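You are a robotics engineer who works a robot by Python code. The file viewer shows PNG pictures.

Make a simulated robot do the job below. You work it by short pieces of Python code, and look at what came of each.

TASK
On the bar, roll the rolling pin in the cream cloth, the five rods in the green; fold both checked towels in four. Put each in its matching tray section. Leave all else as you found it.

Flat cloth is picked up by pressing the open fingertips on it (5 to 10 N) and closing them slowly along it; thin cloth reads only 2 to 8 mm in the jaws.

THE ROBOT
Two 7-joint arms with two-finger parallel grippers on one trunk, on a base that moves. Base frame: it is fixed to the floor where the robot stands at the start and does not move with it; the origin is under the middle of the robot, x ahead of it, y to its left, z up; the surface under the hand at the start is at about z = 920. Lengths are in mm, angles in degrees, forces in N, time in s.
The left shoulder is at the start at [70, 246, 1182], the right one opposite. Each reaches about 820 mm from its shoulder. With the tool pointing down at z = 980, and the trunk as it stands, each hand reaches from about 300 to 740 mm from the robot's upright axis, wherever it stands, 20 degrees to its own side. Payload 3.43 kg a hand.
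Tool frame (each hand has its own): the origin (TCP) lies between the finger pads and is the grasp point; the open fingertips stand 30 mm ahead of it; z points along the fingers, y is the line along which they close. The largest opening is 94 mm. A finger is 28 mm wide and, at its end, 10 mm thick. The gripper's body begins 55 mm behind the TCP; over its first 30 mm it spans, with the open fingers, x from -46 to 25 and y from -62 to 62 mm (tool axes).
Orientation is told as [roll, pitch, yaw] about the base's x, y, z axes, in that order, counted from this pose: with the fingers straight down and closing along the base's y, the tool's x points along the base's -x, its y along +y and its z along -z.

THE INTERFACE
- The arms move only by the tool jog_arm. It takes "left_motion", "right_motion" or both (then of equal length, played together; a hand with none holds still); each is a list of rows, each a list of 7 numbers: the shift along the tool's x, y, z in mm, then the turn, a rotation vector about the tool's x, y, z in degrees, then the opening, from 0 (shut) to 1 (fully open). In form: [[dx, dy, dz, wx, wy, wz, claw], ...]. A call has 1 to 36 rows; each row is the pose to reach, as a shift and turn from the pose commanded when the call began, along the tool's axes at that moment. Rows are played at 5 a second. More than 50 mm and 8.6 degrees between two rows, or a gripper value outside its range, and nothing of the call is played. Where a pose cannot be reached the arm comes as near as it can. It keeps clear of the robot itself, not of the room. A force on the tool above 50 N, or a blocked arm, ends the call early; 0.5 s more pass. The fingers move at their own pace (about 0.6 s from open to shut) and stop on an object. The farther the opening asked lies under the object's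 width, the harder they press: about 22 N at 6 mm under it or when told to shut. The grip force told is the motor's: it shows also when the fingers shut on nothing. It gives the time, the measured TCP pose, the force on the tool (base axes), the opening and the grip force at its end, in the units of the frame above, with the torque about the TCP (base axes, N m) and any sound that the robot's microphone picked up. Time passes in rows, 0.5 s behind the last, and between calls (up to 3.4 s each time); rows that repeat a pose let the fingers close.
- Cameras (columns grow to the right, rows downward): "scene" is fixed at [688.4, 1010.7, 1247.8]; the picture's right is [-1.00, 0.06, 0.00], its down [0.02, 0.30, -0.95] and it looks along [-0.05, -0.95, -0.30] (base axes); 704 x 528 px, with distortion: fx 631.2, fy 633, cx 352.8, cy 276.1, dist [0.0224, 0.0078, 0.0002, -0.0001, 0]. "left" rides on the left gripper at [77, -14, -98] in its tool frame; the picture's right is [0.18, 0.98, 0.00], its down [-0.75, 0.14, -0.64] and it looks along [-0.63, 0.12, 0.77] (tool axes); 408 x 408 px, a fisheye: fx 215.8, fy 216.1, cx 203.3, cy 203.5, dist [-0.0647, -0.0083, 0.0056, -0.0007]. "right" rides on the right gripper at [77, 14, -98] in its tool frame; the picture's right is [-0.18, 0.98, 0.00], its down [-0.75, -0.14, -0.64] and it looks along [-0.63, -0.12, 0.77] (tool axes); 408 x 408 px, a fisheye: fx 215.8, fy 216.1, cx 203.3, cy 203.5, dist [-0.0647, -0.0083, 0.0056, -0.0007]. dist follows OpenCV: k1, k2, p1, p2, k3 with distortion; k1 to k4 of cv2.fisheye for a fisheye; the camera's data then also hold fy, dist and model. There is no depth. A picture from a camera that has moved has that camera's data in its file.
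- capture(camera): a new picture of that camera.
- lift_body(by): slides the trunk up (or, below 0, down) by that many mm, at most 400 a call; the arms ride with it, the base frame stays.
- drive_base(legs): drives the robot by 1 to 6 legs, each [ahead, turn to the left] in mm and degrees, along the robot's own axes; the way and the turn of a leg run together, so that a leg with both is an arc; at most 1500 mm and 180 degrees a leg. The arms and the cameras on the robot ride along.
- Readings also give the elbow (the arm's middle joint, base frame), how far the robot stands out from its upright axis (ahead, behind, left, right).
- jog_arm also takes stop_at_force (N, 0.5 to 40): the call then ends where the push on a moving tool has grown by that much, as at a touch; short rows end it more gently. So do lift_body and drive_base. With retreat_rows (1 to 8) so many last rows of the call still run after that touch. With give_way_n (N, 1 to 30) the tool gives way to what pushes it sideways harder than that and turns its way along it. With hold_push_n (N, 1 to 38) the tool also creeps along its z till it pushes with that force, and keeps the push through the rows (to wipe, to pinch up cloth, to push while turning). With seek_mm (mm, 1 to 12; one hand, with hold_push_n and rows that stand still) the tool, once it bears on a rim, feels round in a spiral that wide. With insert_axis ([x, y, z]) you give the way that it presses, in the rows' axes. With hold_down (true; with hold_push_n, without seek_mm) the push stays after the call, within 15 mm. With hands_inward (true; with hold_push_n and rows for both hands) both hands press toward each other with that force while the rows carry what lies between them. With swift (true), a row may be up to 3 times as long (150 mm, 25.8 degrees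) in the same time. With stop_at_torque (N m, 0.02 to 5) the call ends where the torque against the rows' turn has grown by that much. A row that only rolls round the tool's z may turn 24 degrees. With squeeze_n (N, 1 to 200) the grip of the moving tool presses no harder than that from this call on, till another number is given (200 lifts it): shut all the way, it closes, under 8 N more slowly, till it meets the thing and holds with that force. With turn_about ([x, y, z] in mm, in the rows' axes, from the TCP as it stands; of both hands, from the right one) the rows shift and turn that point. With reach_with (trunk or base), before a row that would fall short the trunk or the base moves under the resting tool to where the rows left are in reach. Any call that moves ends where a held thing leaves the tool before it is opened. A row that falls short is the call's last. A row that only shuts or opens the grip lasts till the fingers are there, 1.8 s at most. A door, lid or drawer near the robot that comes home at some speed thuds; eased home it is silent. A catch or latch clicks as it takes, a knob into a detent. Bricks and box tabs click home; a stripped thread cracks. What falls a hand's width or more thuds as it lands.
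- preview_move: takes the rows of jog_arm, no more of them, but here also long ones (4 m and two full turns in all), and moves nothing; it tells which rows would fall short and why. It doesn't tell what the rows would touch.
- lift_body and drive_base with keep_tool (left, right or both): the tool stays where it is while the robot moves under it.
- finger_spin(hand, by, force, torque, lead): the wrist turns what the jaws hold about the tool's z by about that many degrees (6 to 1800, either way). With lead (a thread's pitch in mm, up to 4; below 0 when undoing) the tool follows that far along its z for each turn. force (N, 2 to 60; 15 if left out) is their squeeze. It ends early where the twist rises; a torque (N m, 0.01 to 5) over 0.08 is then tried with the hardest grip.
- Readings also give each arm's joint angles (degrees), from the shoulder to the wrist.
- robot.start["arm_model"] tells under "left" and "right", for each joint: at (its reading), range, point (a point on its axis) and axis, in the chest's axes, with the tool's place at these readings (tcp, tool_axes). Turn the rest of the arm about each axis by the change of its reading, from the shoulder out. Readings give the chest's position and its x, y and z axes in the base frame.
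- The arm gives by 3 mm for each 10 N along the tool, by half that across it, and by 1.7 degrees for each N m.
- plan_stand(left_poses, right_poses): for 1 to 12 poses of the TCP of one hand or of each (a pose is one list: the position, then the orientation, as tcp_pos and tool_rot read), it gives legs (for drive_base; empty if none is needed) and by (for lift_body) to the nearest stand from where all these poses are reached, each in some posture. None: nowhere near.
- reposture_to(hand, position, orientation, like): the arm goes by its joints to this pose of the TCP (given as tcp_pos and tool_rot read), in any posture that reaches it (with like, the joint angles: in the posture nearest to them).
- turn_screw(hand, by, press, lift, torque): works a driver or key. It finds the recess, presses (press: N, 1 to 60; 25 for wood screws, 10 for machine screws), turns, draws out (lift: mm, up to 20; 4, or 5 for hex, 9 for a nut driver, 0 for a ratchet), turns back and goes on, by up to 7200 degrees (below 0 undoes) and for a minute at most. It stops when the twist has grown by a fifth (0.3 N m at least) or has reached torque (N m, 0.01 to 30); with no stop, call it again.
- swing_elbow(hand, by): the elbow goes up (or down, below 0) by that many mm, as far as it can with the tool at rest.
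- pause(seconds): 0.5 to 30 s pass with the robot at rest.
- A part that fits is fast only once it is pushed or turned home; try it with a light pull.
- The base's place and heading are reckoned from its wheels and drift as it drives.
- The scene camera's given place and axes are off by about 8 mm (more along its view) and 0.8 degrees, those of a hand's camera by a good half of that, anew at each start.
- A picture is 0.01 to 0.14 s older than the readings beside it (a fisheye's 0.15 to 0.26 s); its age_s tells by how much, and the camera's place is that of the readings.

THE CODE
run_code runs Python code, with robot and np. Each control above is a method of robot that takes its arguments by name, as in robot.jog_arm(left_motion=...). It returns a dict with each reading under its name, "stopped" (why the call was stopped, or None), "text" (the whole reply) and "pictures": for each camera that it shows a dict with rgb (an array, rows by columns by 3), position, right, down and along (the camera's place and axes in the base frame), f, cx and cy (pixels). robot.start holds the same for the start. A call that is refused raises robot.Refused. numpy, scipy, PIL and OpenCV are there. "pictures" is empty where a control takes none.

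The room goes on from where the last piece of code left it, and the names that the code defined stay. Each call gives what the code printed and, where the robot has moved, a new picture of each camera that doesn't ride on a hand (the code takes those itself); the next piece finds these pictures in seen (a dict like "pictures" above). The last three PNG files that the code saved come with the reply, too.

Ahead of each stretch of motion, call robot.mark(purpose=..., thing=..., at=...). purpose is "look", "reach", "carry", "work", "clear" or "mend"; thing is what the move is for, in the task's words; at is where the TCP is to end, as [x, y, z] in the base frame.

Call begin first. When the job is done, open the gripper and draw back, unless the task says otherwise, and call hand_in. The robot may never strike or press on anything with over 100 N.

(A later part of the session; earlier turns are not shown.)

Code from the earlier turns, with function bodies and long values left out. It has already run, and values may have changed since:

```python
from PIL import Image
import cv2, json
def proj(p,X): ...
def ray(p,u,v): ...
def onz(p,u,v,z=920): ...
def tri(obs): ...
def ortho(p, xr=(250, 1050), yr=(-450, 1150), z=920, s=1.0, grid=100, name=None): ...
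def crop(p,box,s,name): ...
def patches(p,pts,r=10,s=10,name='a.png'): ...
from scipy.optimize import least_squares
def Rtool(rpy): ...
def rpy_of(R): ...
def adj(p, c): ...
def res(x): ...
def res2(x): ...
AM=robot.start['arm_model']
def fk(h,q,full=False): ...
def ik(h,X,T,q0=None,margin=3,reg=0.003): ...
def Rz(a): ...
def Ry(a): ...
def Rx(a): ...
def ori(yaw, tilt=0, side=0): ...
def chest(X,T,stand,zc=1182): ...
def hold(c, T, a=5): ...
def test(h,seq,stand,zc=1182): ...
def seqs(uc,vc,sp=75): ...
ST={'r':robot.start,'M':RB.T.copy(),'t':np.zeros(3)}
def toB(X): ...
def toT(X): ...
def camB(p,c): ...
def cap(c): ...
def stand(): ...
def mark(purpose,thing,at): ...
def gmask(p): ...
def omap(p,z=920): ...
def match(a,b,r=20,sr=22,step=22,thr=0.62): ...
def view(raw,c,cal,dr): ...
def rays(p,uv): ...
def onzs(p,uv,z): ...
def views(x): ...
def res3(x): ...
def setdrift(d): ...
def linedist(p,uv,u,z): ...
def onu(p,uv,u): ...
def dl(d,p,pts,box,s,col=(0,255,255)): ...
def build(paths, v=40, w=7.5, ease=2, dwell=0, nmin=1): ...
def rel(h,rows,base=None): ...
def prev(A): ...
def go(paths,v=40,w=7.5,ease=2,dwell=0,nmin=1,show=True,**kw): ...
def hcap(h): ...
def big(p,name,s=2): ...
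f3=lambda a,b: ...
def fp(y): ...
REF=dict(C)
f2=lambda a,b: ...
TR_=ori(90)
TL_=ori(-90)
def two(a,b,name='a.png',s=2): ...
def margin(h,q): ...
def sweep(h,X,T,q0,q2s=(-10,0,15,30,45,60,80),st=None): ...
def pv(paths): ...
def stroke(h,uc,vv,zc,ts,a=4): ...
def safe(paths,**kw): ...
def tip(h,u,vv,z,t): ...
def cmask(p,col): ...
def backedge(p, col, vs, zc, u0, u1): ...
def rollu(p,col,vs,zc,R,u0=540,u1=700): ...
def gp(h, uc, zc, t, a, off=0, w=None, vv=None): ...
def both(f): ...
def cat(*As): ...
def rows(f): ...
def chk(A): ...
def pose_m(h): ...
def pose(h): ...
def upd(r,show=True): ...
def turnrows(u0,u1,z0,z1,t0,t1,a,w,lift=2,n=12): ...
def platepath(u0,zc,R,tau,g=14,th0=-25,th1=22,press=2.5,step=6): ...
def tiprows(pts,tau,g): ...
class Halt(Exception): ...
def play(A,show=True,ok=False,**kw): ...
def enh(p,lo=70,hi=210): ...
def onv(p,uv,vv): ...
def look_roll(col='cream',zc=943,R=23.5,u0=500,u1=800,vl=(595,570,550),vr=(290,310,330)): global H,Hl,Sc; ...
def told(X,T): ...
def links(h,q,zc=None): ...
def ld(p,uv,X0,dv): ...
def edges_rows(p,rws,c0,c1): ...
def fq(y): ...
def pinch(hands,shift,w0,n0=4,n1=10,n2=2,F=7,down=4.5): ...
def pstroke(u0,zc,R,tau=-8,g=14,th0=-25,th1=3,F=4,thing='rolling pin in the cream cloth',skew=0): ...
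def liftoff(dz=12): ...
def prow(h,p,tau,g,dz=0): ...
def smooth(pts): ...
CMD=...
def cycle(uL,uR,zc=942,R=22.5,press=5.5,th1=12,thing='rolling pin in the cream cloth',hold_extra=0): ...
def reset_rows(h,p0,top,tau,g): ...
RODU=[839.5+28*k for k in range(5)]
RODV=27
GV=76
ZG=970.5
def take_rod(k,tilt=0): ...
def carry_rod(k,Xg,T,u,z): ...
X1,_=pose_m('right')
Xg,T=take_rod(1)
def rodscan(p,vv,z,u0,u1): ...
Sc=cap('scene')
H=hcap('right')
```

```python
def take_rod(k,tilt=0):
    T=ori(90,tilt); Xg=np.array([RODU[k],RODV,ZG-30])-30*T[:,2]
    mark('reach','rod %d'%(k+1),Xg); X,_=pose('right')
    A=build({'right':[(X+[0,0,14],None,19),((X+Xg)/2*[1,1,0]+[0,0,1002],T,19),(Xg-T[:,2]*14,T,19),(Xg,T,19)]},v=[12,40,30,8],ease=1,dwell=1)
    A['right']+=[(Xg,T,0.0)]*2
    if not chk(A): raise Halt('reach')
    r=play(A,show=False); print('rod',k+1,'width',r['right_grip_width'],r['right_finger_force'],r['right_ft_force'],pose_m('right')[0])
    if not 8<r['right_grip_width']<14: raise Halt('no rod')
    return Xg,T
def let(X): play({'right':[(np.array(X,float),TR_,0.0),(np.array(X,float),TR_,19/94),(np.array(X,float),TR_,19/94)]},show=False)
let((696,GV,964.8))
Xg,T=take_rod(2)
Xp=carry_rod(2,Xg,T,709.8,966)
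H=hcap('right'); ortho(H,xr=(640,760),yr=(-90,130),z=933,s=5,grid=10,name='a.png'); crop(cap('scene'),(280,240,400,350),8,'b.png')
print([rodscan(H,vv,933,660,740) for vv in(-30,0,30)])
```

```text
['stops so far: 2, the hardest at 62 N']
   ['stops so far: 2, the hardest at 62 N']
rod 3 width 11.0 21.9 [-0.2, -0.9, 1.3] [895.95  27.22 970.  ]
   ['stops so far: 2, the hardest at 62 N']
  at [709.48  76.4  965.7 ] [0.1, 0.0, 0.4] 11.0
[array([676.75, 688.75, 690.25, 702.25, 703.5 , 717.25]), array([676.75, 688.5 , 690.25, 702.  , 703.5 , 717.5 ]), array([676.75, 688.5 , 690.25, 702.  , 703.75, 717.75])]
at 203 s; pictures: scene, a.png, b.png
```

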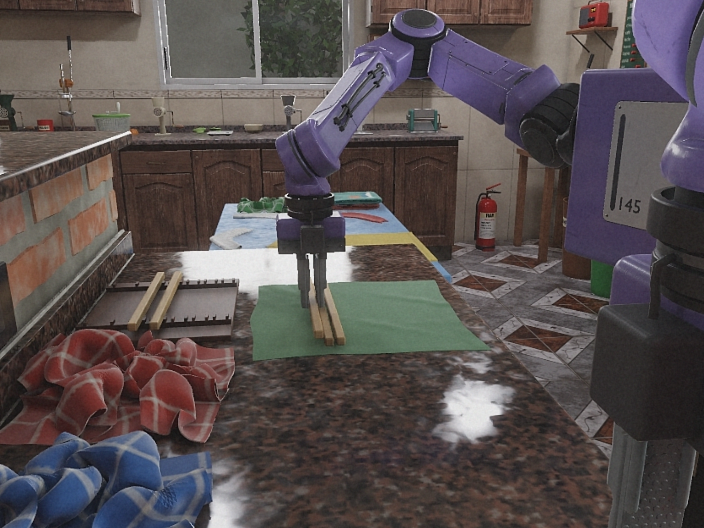

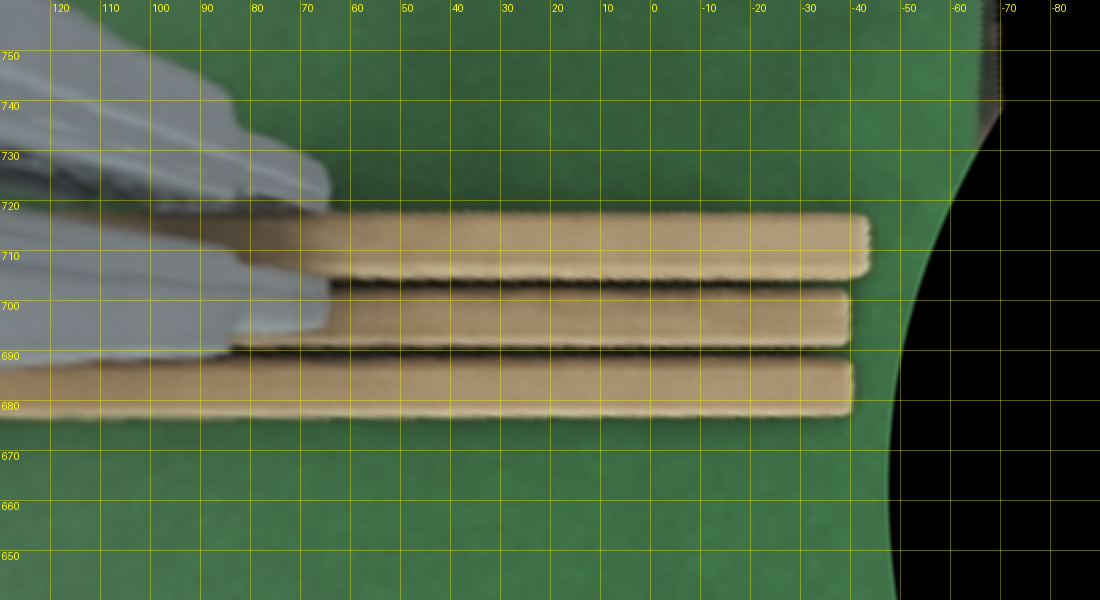

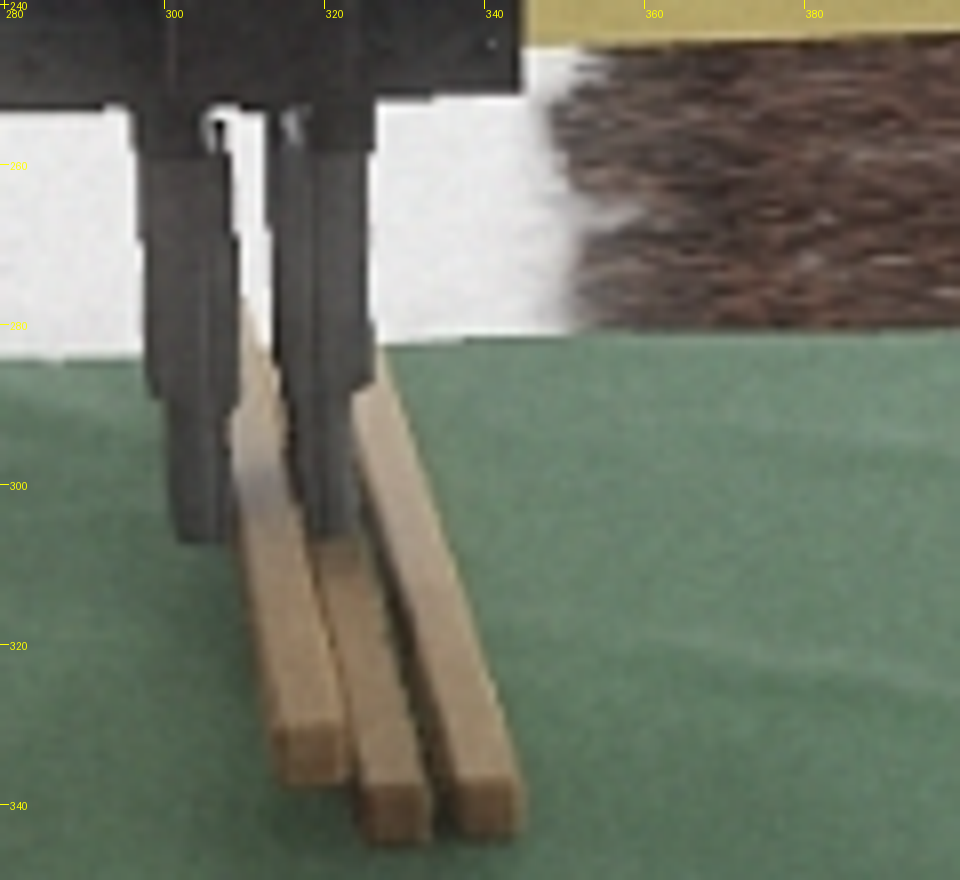

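```python
let((709.5,GV,964.6))
Xg,T=take_rod(3)
Xp=carry_rod(3,Xg,T,690,967.6)
let(Xp)
print(pv({'right':[((800,50,1002),TR_),((RODU[4],RODV,985),TR_),((RODU[4],RODV,ZG),TR_)]}))
Xg,T=take_rod(4,-3)
Xp=carry_rod(4,Xg,T,703.6,977.5)
H=hcap('right'); ortho(H,xr=(640,760),yr=(-90,130),z=945,s=5,grid=10,name='a.png'); crop(cap('scene'),(280,240,400,350),8,'b.png')
```

```text
['stops so far: 2, the hardest at 62 N']
   ['stops so far: 2, the hardest at 62 N']
rod 4 width 11.0 22.3 [-0.1, 0.2, 0.3] [923.85  27.12 970.2 ]
   ['stops so far: 2, the hardest at 62 N']
  at [689.62  75.3  967.6 ] [0.1, 0.2, 0.4] 11.0
   ['stops so far: 2, the hardest at 62 N']
every row is in reach
   ['stops so far: 2, the hardest at 62 N']
rod 5 width 11.0 21.8 [0.3, -0.7, 1.5] [950.15  27.17 972.  ]
   ['stops so far: 2, the hardest at 62 N']
  at [703.    75.65 976.6 ] [-0.2, 0.0, 0.6] 11.0
at 217 s; pictures: scene, a.png, b.png
```

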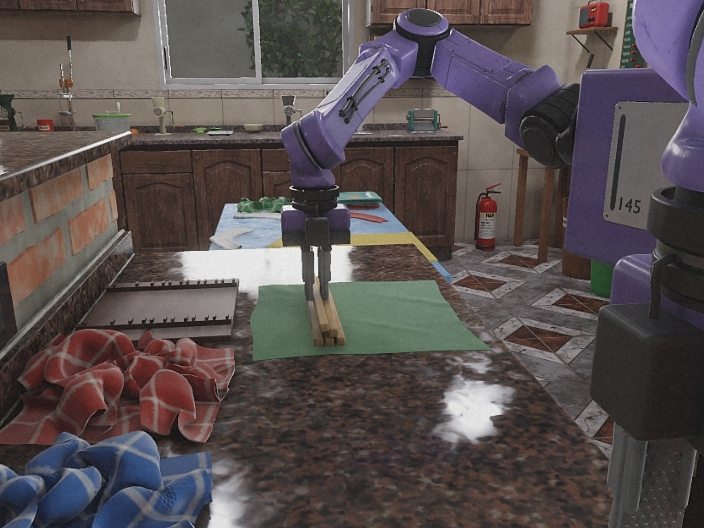

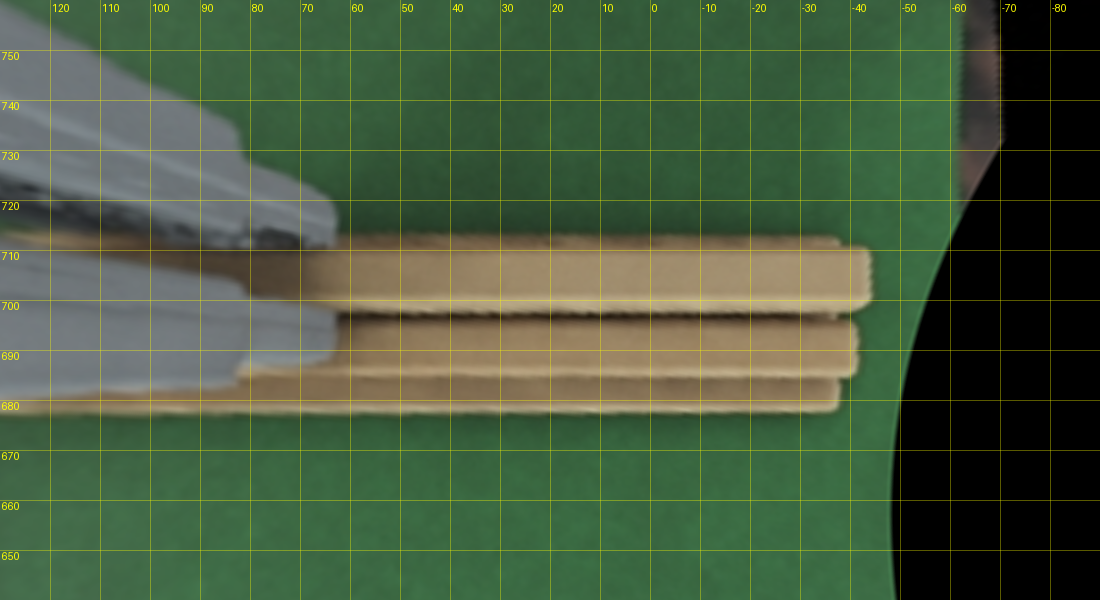

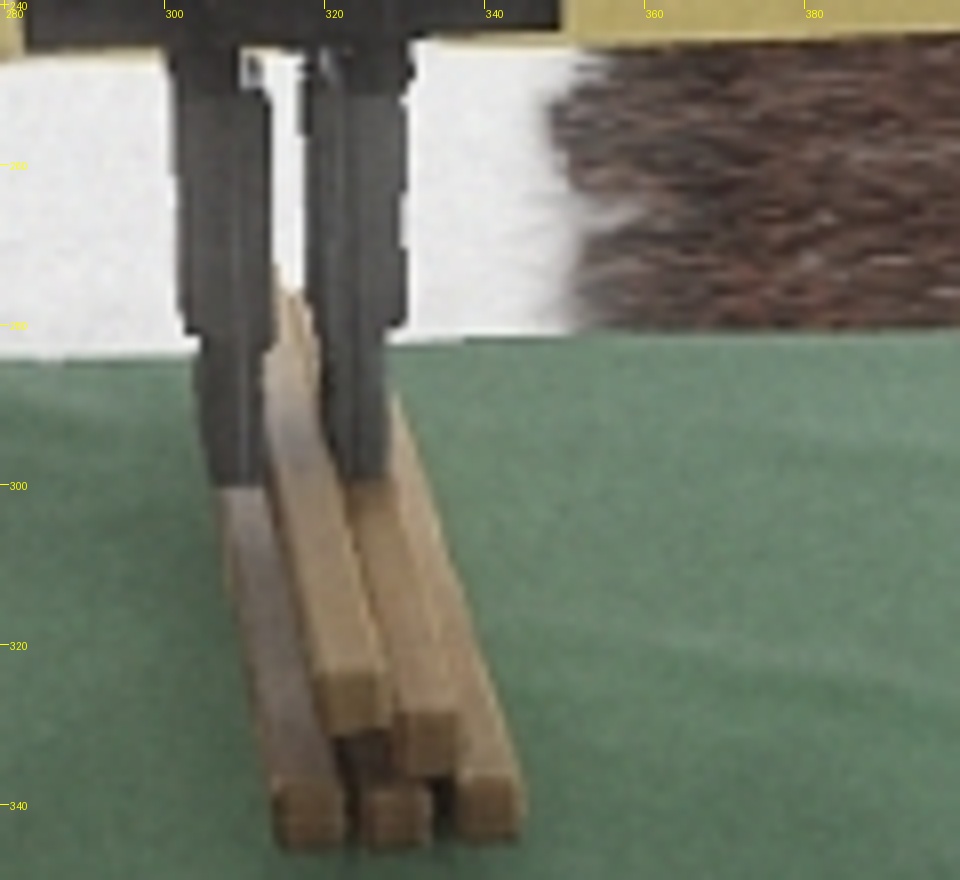

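```python
import inspect
mark('carry','fifth rod onto the green cloth',(703.3,76,976.5))
let((703.3,76,976.5))
p=hcap('right'); big(p,'a.png',3)
upd(ST['r'])
```

```text
   ['stops so far: 2, the hardest at 62 N']
t 218.0 stopped: None stand [185.8 253.   18.6] chest z 1184.6
  left [ 609.8  777.7 1079.8] z [-0. -0. -1.] y [-0.  1. -0.] w 64.2 gf 0.1 F [-0.3, -0.2, 0.1] q [143  11  -7  79  16 -74  -8]
  right [703.6  75.5 976.7] z [ 0.  0. -1.] y [-1. -0.  0.] w 19.2 gf 0.1 F [-0.3, 0.1, 0.9] q [151  58  15 118 -51 -74 -15]
   ['stops so far: 2, the hardest at 62 N']
at 218 s; pictures: scene, a.png
```

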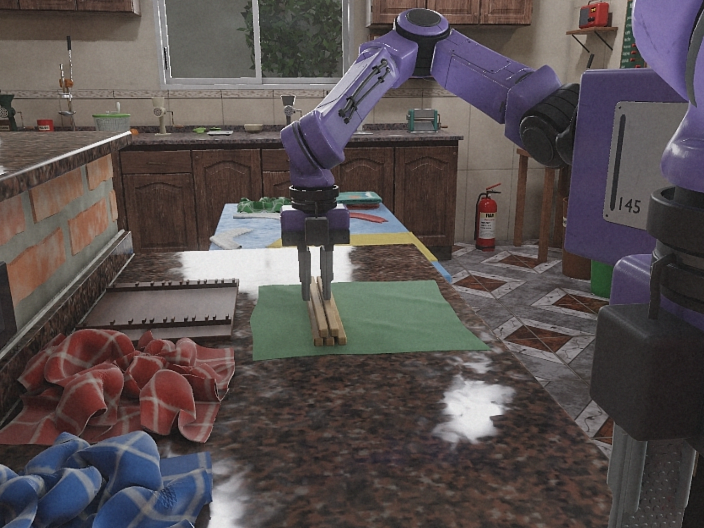

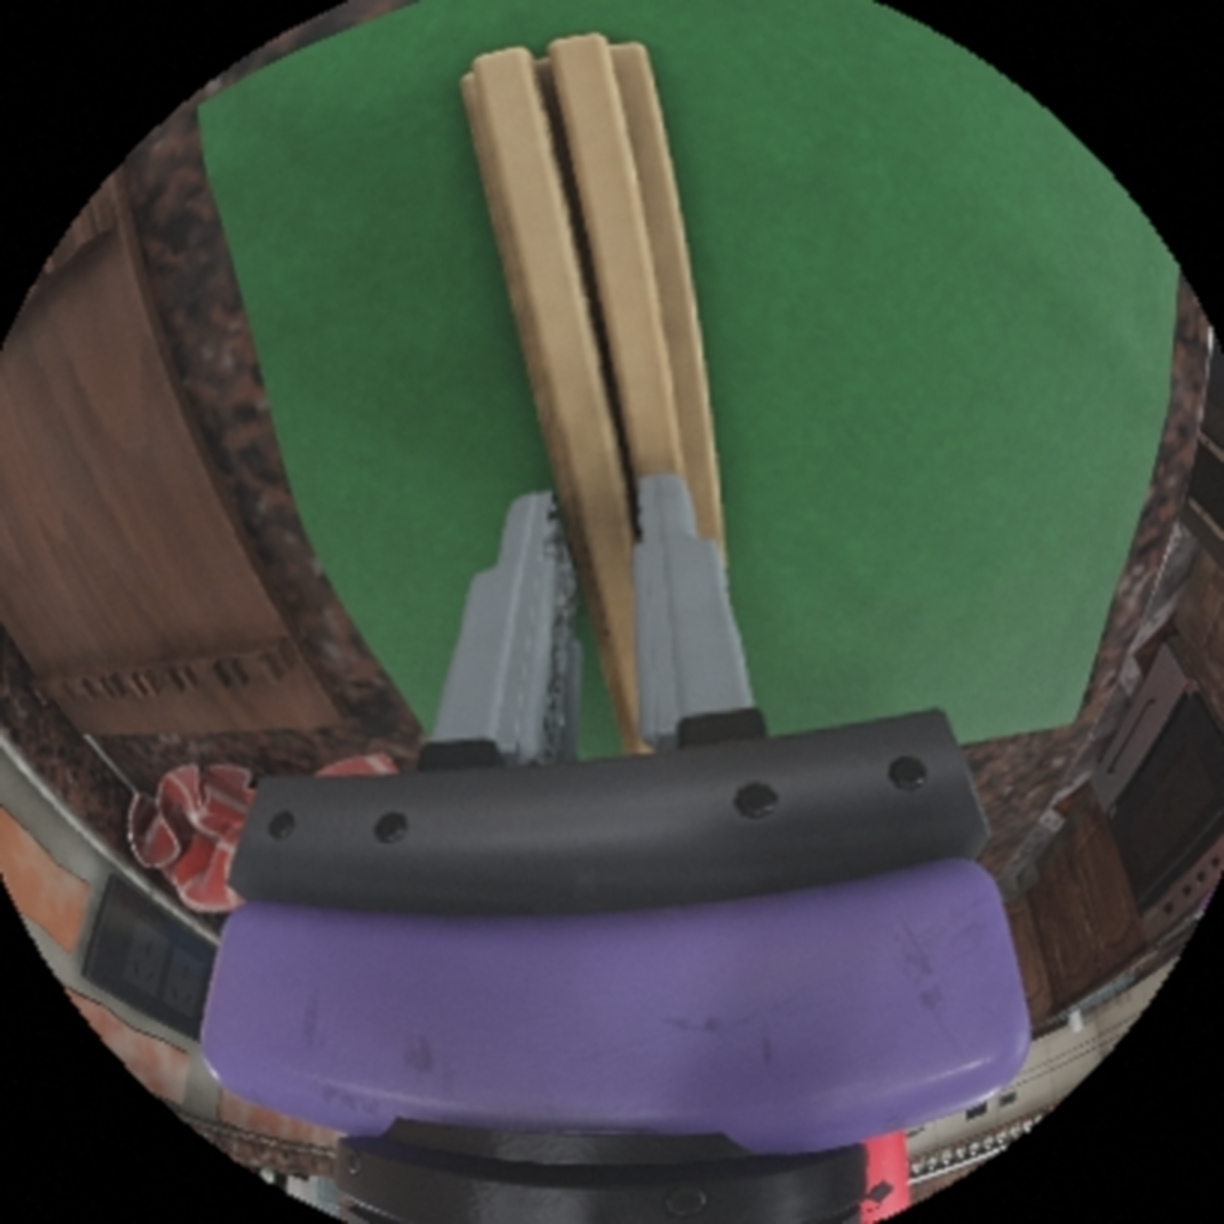

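```python
print({h:AM[h]['range'] for h in AM})
def feas(h,X,T,st,zc,q0=None):
    best=None
    seeds=[ST['r'][h+'_joint angles'],AM[h]['at']] if q0 is None else [q0]
    for s in seeds:
        q,e,er=ik(h,*chest(X,T,st,zc),q0=s,margin=4)
        if best is None or e+3*er<best[0]: best=(e+3*er,q)
        if best[0]<1: break
    return best
VV={'left':143,'right':9}
for hd in(-25,-15,-5):
  for zc in(1185,1250):
    for uc in(680,620):
        s=''
        for h in('left','right'):
            s+=' | '+h[0]+' '
            for t in(35,25,15,0,-45,-65):
                X,T,_=gp(h,uc,950,t,12); e,q=feas(h,X,T,(185.8,253,hd),zc); s+='%3d '%round(e)
        print(hd,zc,uc,s)
```

```text
{'left': [[-66.0, 170.0], [-23.0, 147.0], [-147.0, 147.0], [2.0, 144.0], [-164.0, 164.0], [-164.0, 164.0], [-172.0, 172.0]], 'right': [[-66.0, 170.0], [-23.0, 147.0], [-147.0, 147.0], [2.0, 144.0], [-164.0, 164.0], [-164.0, 164.0], [-172.0, 172.0]]}
-25 1185 680  | l   0   0   0   0   0   0  | r  31   0   0   0   0   0 
-25 1185 620  | l   0   0   0   0   0   0  | r   0   0   0   0   0   0 
-25 1250 680  | l   0   0   0   0   0   0  | r  40   6   0   0   0   0 
-25 1250 620  | l   0   0   0   0   0   0  | r   0   0   0   0   0   0 
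-15 1185 680  | l   0   0   0   0   0   0  | r   0   0   0   0   0   0 
-15 1185 620  | l   0   0   0   0   0   0  | r   0   0   0   0   0   0 
-15 1250 680  | l   0   0   0   0   0   0  | r   0   0   0   0   0   0 
-15 1250 620  | l   0   0   0   0   0   0  | r   0   0   0   0   0   0 
-5 1185 680  | l   6   0   0   0   0   0  | r   0   0   0   0   0   0 
-5 1185 620  | l   0   0   0   0   0   0  | r   0   0   0   0  21  31 
-5 1250 680  | l  15   0   0   0   0   0  | r   0   0   0   0   0   0 
-5 1250 620  | l   0   0   0   0   0   0  | r   0   0   0   0   0   0
at 218 s; pictures: none, as the robot has not moved
```

```python
mark('reach','stack of five rods',(696.2,76,953.5))
A={'right':[((703.3,76,980),TR_,19/94),((700,76,981),TR_,36/94),((696.2,76,979),TR_,51/94),((696.2,76,970),TR_,51/94),((696.2,76,959),TR_,51/94),((696.2,76,953.8),TR_,51/94),((696.2,76,953.8),TR_,46/94),((696.2,76,953.8),TR_,38/94),((696.2,76,953.8),TR_,29/94)]}
A={'right':[(np.array(a,float),b,c) for a,b,c in A['right']]}
if chk(A): play(A)
p=hcap('right'); big(p,'a.png',3)
```

```text
t 225.5 stopped: None stand [185.8 253.   18.6] chest z 1184.8
  left [ 609.8  777.7 1079.9] z [-0. -0. -1.] y [-0.  1. -0.] w 64.2 gf 0.0 F [-0.1, -0.4, 0.0] q [143  11  -7  79  16 -74  -8]
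  right [696.3  75.9 954. ] z [ 0.  0. -1.] y [-1.  0.  0.] w 35.2 gf 13.3 F [0.2, 0.0, 1.2] q [148  59  15 119 -55 -71 -14]
   ['stops so far: 2, the hardest at 62 N']
at 226 s; pictures: scene, a.png
```

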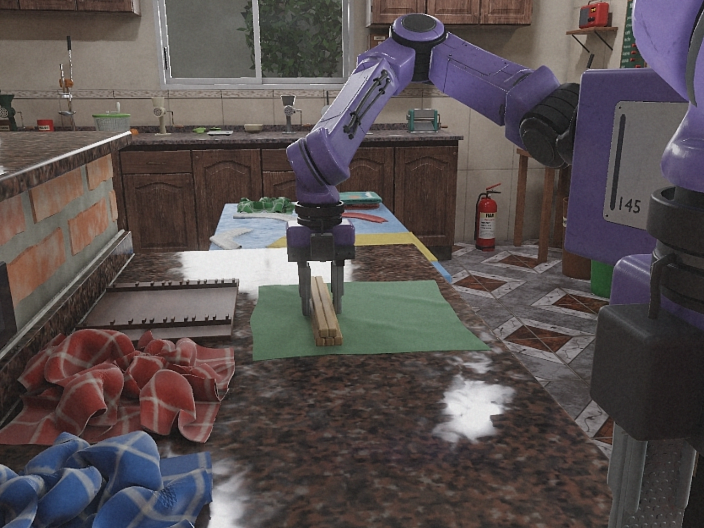

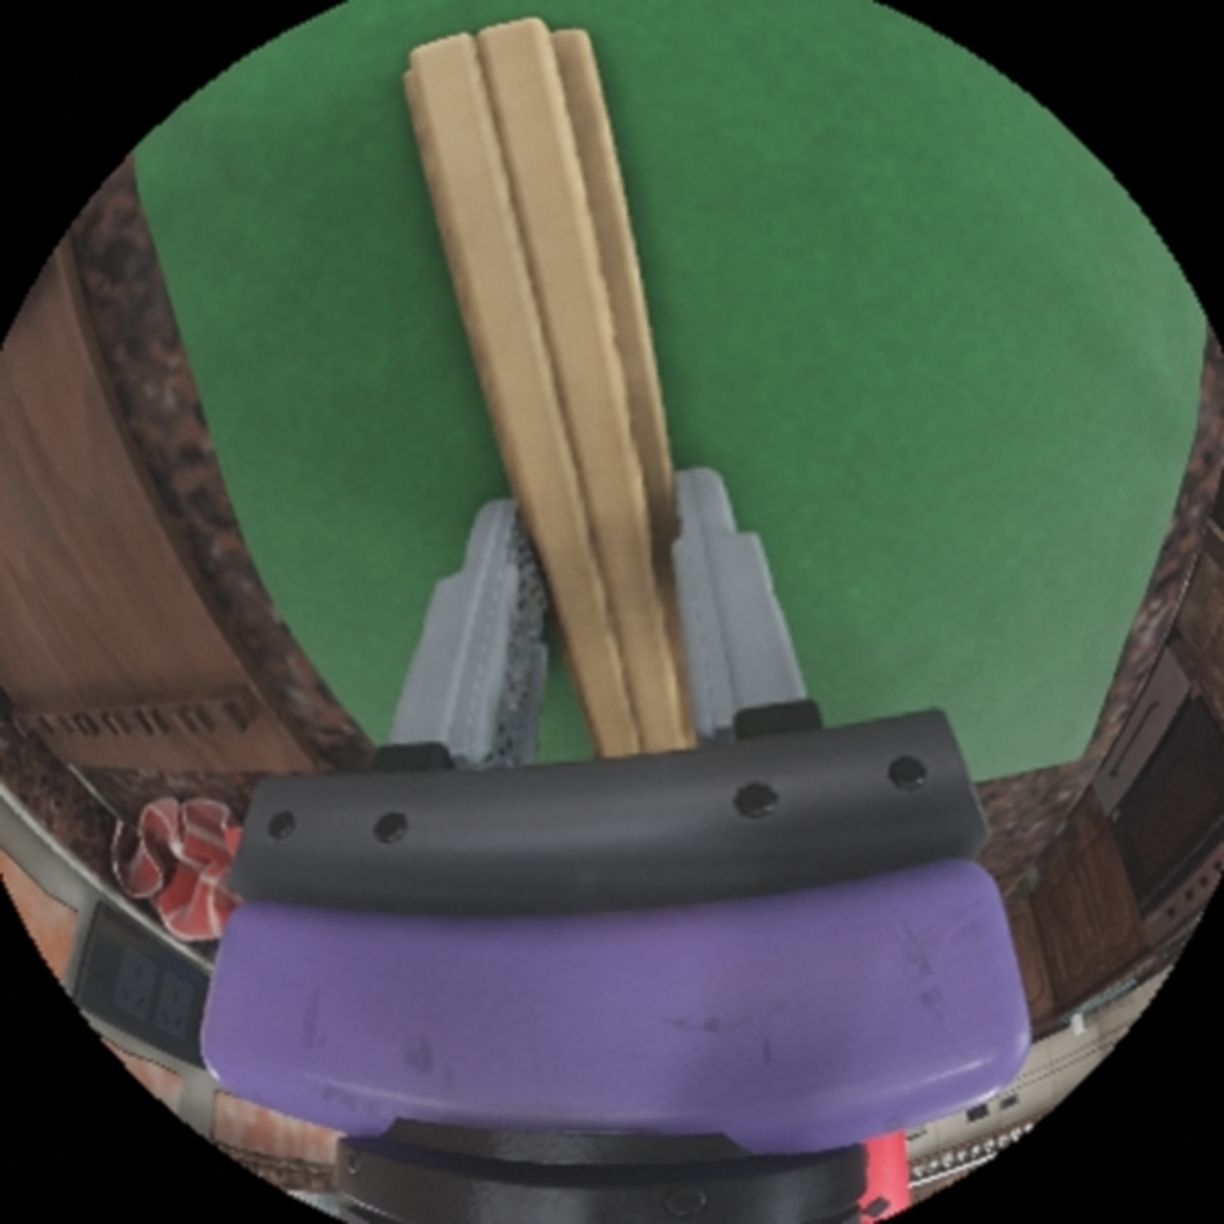

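```python
upd(ST['r'])
def R_(L,h='right'): return {h:[(np.array(a,float),b,c/94) for a,b,c in L]}
mark('carry','stack of five rods',(676,76,953.8))
A=R_([((696.2,76,956.3),TR_,29),((693,76,956.8),TR_,29),((686,76,956.8),TR_,29),((679,76,956.8),TR_,29),((676,76,956),TR_,29),((676,76,953.8),TR_,29),((676,76,953.8),TR_,29),((676,76,953.8),TR_,40),((676,76,953.8),TR_,47)])
if chk(A):
    play(A,show=False)
    mark('clear','stack of five rods',(760,10,1040))
    safe({'right':[((676,76,988),TR_,47),((760,10,1040),TR_,40)]},v=[22,40])
PRE=hcap('right'); PREL=hcap('left'); two(PREL,PRE)
```

```text
t 225.5 stopped: None stand [185.8 253.   18.6] chest z 1184.8
  left [ 609.8  777.7 1079.9] z [-0. -0. -1.] y [-0.  1. -0.] w 64.2 gf 0.0 F [-0.1, -0.4, 0.0] q [143  11  -7  79  16 -74  -8]
  right [696.3  75.9 954. ] z [ 0.  0. -1.] y [-1.  0.  0.] w 35.2 gf 13.3 F [0.2, 0.0, 1.2] q [148  59  15 119 -55 -71 -14]
   ['stops so far: 2, the hardest at 62 N']
   ['stops so far: 2, the hardest at 62 N']
t 229.5 stopped: None stand [185.8 253.   18.6] chest z 1184.3
  left [ 609.9  777.6 1079.7] z [-0. -0. -1.] y [-0.  1. -0.] w 64.2 gf 0.1 F [0.4, -0.9, 0.0] q [144  11  -7  79  16 -74  -8]
  right [ 759.9    9.1 1039.7] z [ 0.  0. -1.] y [-1.  0.  0.] w 41.2 gf 0.1 F [-0.2, -0.1, -0.1] q [159  61  13 104 -40 -88 -26]
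   ['stops so far: 2, the hardest at 62 N']
at 229 s; pictures: scene, a.png
```

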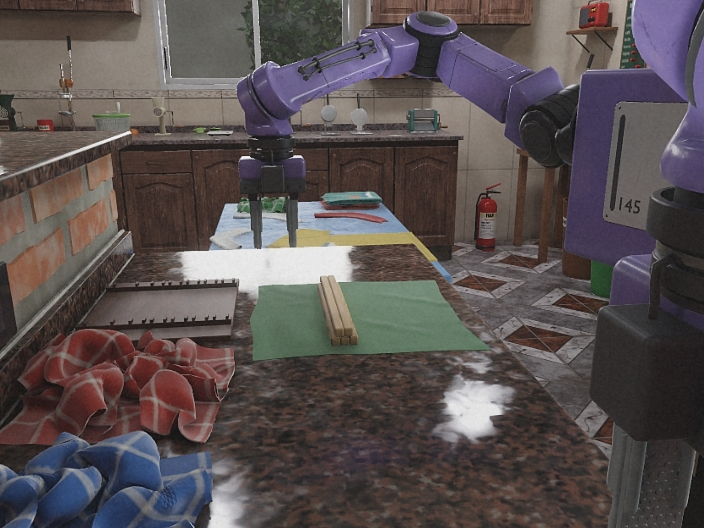

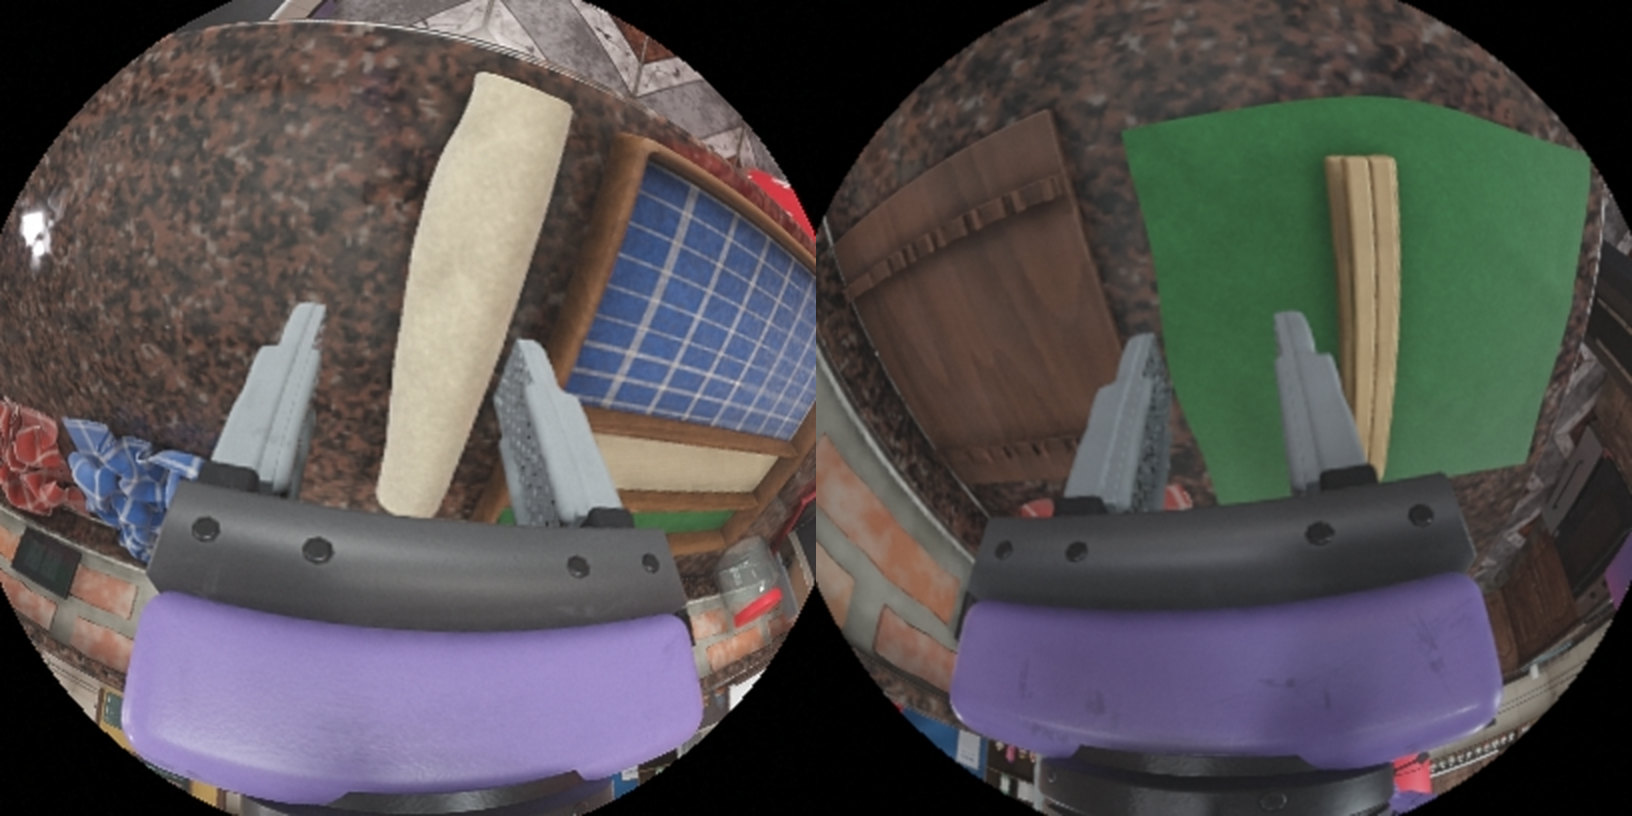

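```python
mark('reach','far edge of the green cloth',(760,10,1040))
r=robot.drive_base(legs=[[0,-33.6]],keep_tool='right'); CMD['left']=CMD['right']=None; upd(r)
POST=hcap('right'); POSTL=hcap('left'); two(POSTL,POST)
m=match(PRE,POST); print(len(m)); 
if len(m): print(np.round(np.c_[m[:,:2],m[:,2:4]-m[:,:2],m[:,4]],2))
```

```text
t 235.6 stopped: None stand [184.7 252.7 -16.8] chest z 1185.0
  left [ 834.8  436.3 1079.9] z [-0.  0. -1.] y [ 0.58  0.82 -0.  ] w 64.2 gf 0.1 F [-0.9, -1.2, -0.1] q [143  11  -7  79  16 -75  -8]
  right [ 752.2   -7.4 1040. ] z [-0. -0. -1.] y [-1.    0.03  0.  ] w 41.2 gf 0.0 F [-0.4, -0.6, 0.1] q [116   8  48  59 -21 -90 -42]
   ['stops so far: 2, the hardest at 62 N']
6
[[ 666.   -116.     -9.56   -6.98    0.88]
 [ 688.   -116.     -9.65   -7.12    0.87]
 [ 710.   -116.     -9.76   -7.29    0.88]
 [ 732.   -116.    -10.01   -7.5     0.91]
 [ 754.   -116.    -10.13   -7.48    0.96]
 [ 776.   -116.    -10.34   -7.73    0.98]]
at 236 s; pictures: scene, a.png
```

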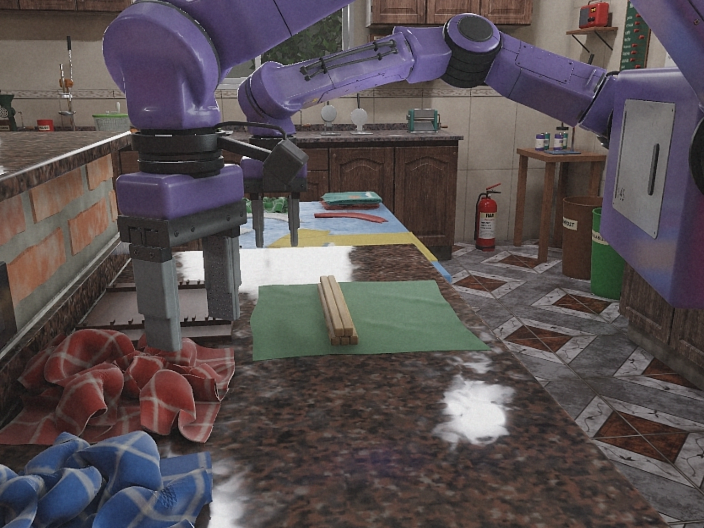

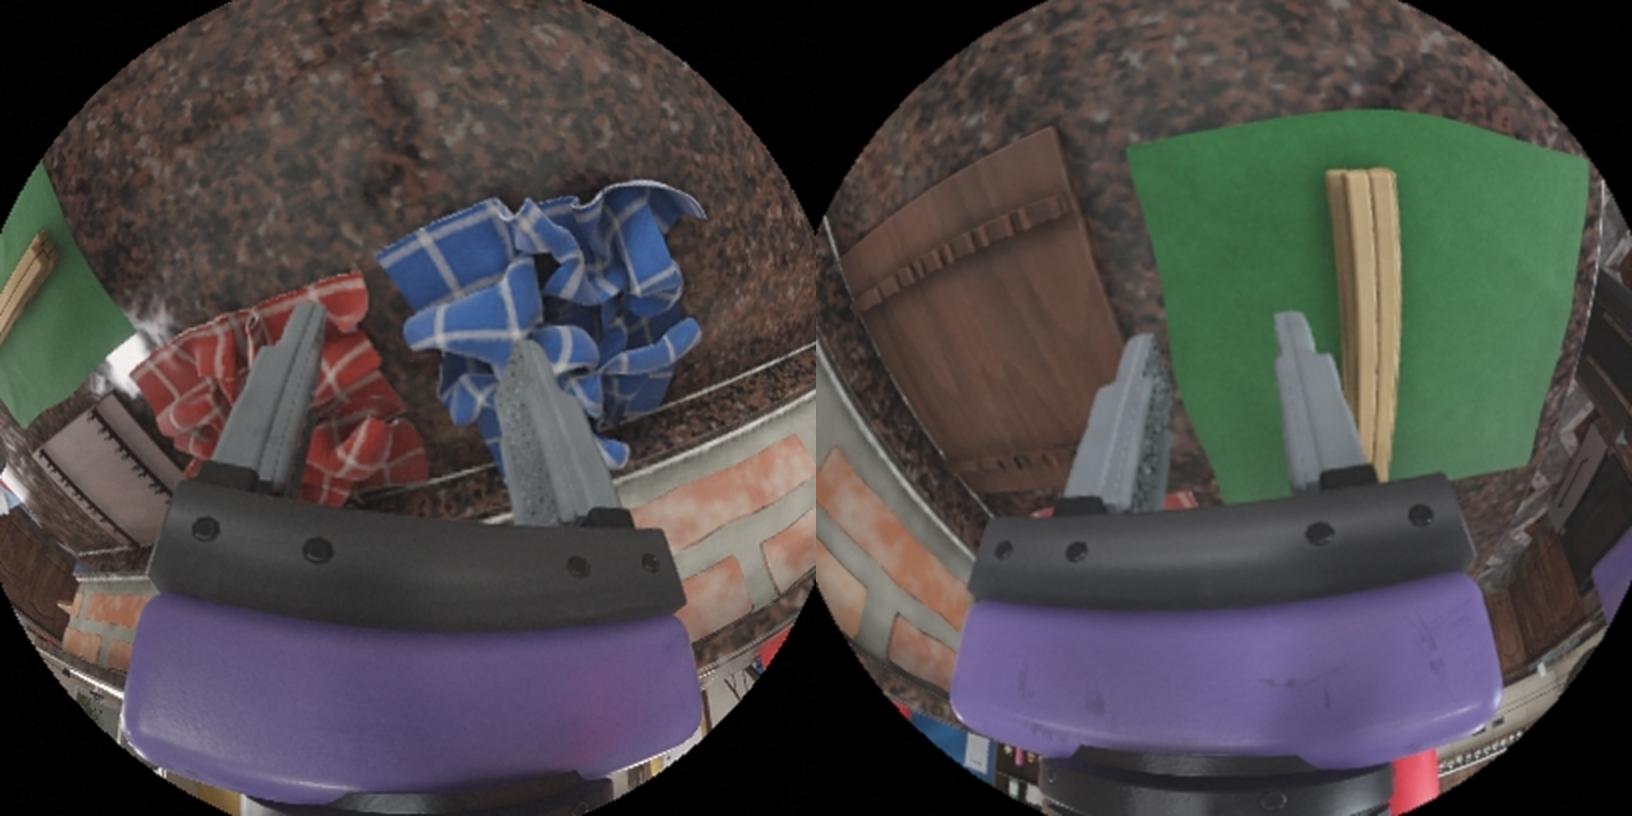

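```python
def regfit(pairs,minc=0.7,apply=True,verbose=True):
    M=[]
    for a,b in pairs:
        m=match(a,b); m=m[m[:,4]>minc] if len(m) else m
        if verbose: print(len(m), np.round(np.median(m[:,2:4]-m[:,:2],0),1) if len(m) else '', np.round(m[:,:2].mean(0)) if len(m) else '')
        if len(m): M.append(m)
    M=np.vstack(M)
    def f(x): return ((Rz(x[2])[:2,:2]@M[:,2:4].T).T+x[:2]-M[:,:2]).ravel()
    s=least_squares(f,np.zeros(3),loss='soft_l1',f_scale=0.7); res=f(s.x).reshape(-1,2)
    print('corr',np.round(s.x,2),'res med',np.round(np.median(np.abs(res),0),2),len(M))
    d=ST['d']; nd=np.r_[Rz(s.x[2])[:2,:2]@d[:2]+s.x[:2],d[2]+s.x[2]]
    if apply: setdrift(nd); print('drift',np.round(nd,2))
    return nd
nd=regfit([(PRE,POST),(PREL,POSTL)]+[(REF[k],POSTL) for k in REF]+[(REF[k],POST) for k in REF],apply=False)
print(nd, ST['d'])
```

```text
6 [-9.9 -7.4] [ 721. -116.]
31 [  6.4 -13.7] [736. 472.]
0  
0  
0  
0  
6 [ 13.6 -14.8] [890. 738.]
0  
3 [ 10.6 -11.4] [798. 654.]
0  
0  
0  
0  
0  
0  
0  
0  
0  
corr [ 6.28 -6.54  1.53] res med [0.31 0.99] 46
[14.81 -6.56  1.04] [ 8.52 -0.25 -0.49]
at 236 s; pictures: none, as the robot has not moved
```

```python
setdrift(nd); print(stand())
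REF['L3']=hcap('left'); REF['R3']=hcap('right')
mark('reach','far edge of the green cloth',(768,167,1000))
P={'left':[((800,290,1075),ori(-65),50),((770,170,1005),TL_,40)],'right':[((764,-5,1025),TR_,40),((766,-15,1005),TR_,40)]}
safe(P)
pl=hcap('left');pr=hcap('right'); two(pl,pr)
def edge_scan(p,col,vv,u0,u1,z=921):
    us=np.arange(u0,u1,0.25); uv=proj(p,np.c_[us,np.full_like(us,vv),np.full_like(us,z)]).astype(np.float32)
    m=cv2.remap(cmask(p,col).astype(np.float32),uv[:,0:1],uv[:,1:2],cv2.INTER_LINEAR)[:,0]>0.5
    return us[np.where(np.diff(m.astype(int))!=0)[0]]
for vv in(-60,-45,-30,-15): print('r',vv,edge_scan(pr,'green',vv,740,830),rodscan(pr,vv,933,640,720))
for vv in(215,200,185,170): print('l',vv,edge_scan(pl,'green',vv,740,830),rodscan(pl,vv,933,640,720))
```

```text
(np.float64(184.1298221971149), np.float64(250.98093712478308), np.float64(-15.288405778987356))
t 238.1 stopped: None stand [184.1 251.  -15.3] chest z 1185.0
  left [ 769.9  169.5 1004.6] z [-0. -0. -1.] y [ 1.  0. -0.] w 39.2 gf 0.0 F [-0.5, -0.8, -0.1] q [129  -8  19  71   8 -69 -31]
  right [ 765.9  -15.  1004.7] z [-0. -0. -1.] y [-1.  0.  0.] w 41.2 gf 0.1 F [-0.4, -0.1, 0.7] q [112   8  47  56 -23 -87 -46]
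   ['stops so far: 2, the hardest at 62 N']
r -60 [792.] []
r -45 [792.5] []
r -30 [793.] [661.5 698. ]
r -15 [792.75] [661.75 697.75]
l 215 [797.25] []
l 200 [796.5] [665.25 683.75 688.   696.75]
l 185 [796.75] [661.25 696.75]
l 170 [797.] [661.25 696.75]
at 238 s; pictures: scene, a.png
```

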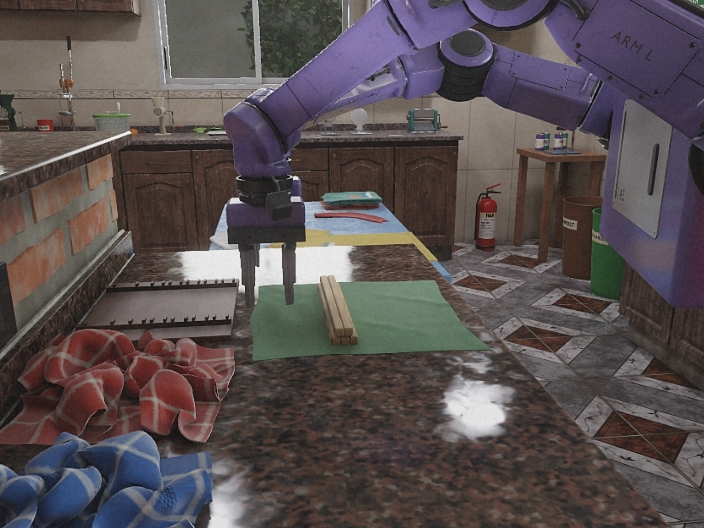

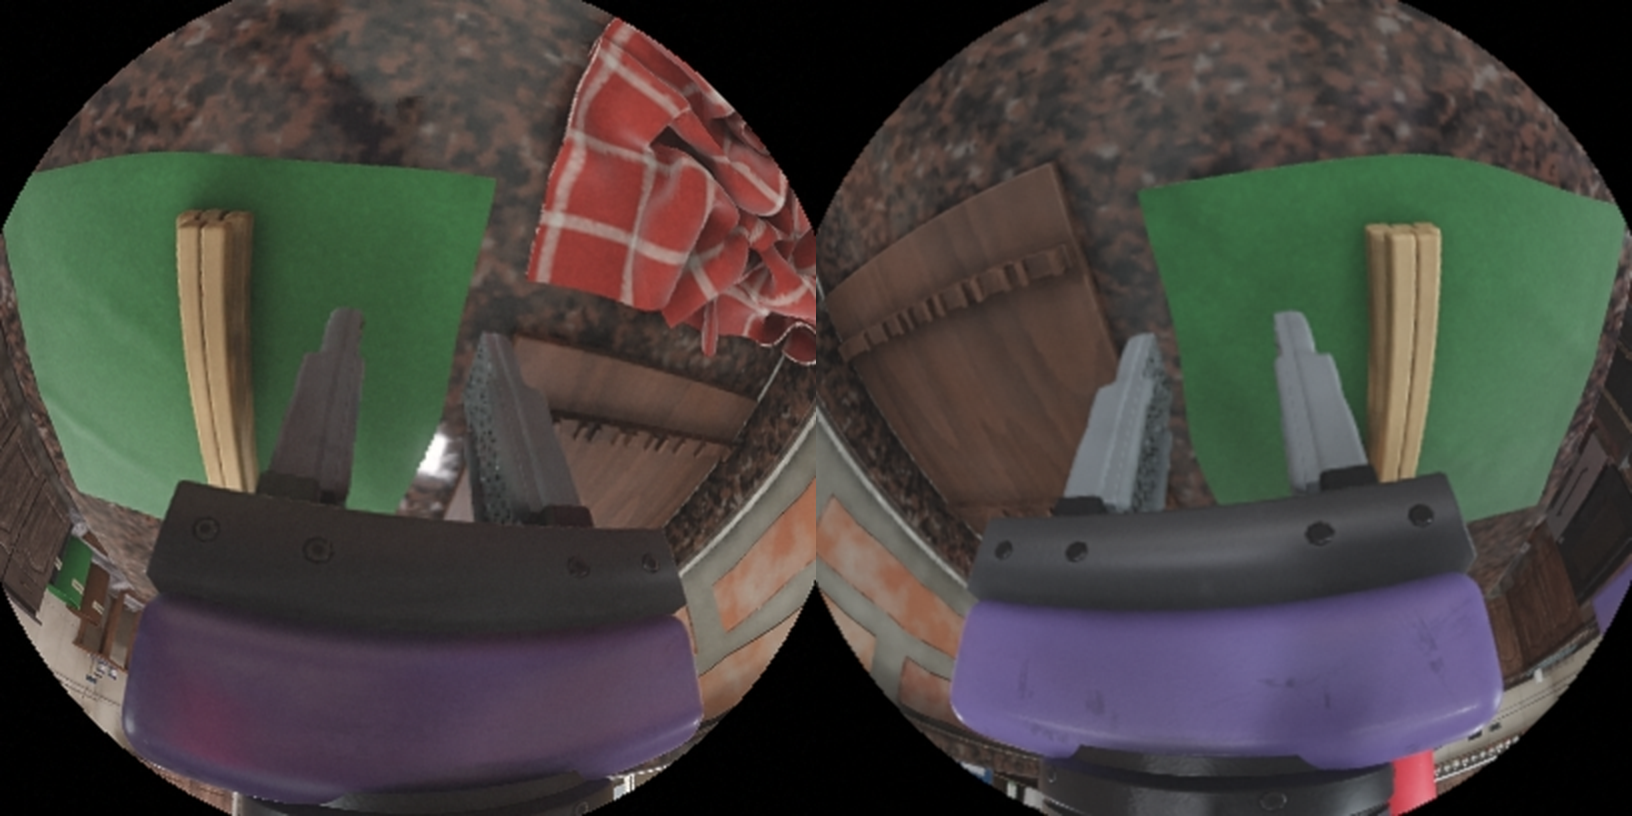

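```python
mark('reach','far edge of the green cloth',(770,168,951))
safe({'left':[((770,168,957),TL_,40)],'right':[((766,-15,957),TR_,40)]},v=25,show=False)
pl0=hcap('left');pr0=hcap('right')
mark('work','pinch the green cloth',(754,168,951))
pinch(('left','right'),(-17,0,0),40)
pl=hcap('left');pr=hcap('right'); two(pl,pr)
```

```text
['stops so far: 2, the hardest at 62 N']
t 247.8 stopped: None stand [184.1 251.  -15.3] chest z 1185.0
  left [753.7 167.9 950.5] z [ 0.01  0.   -1.  ] y [1.   0.   0.01] w 2.2 gf 6.7 F [0.7, -2.5, 6.9] q [125 -10  18  74   5 -60 -32]
  right [749.4 -13.7 951.1] z [ 0.01  0.   -1.  ] y [-1.   -0.   -0.01] w 2.2 gf 6.4 F [0.4, 1.1, 6.9] q [110  10  44  63 -28 -77 -48]
   ['stops so far: 2, the hardest at 62 N']
at 248 s; pictures: scene, a.png
```

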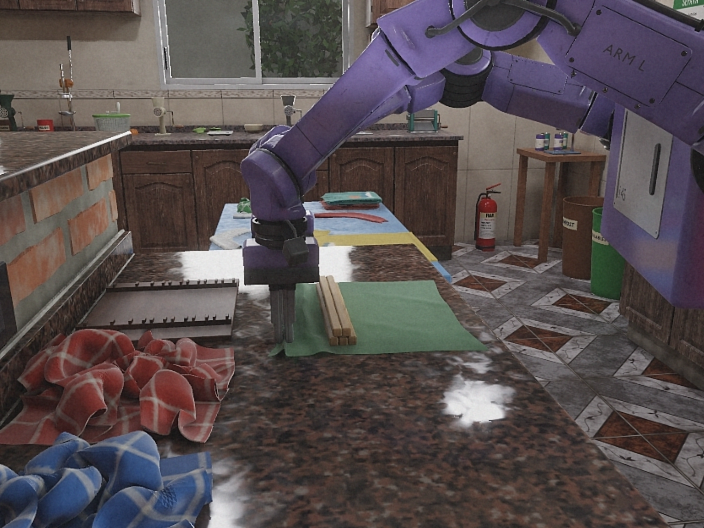

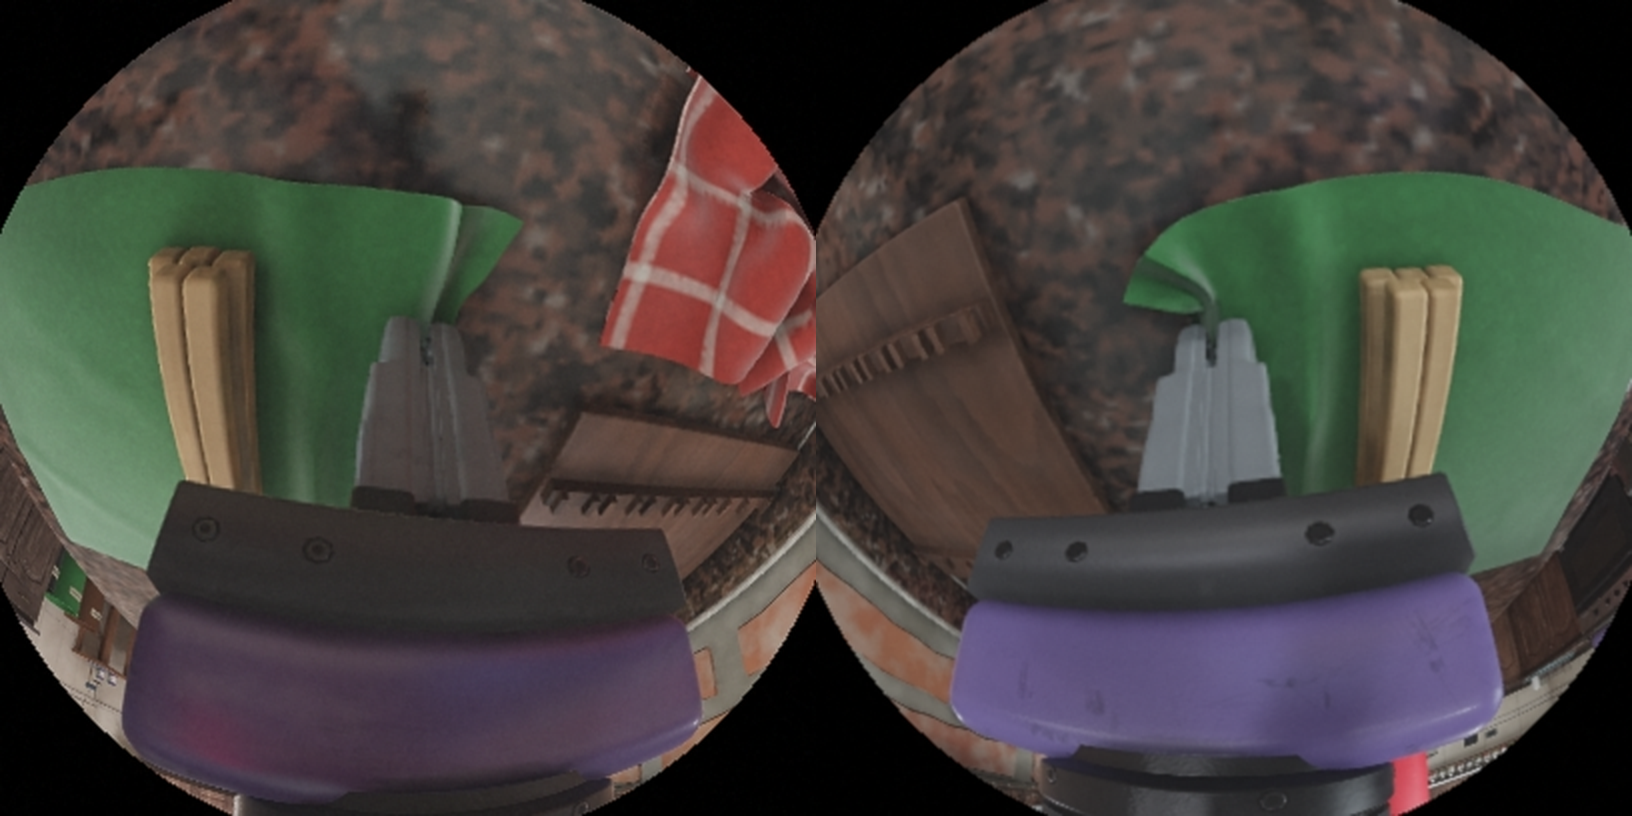

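```python
a=ortho(pl,(640,770),(120,240),z=944.5,s=6,grid=10); b=ortho(pr,(640,770),(-85,35),z=944.5,s=6,grid=10)
W=Image.new('RGB',(a.width+b.width,a.height)); W.paste(a,(0,0)); W.paste(b,(a.width,0)); W.save('a.png')
```

```text
at 248 s; pictures: a.png
```

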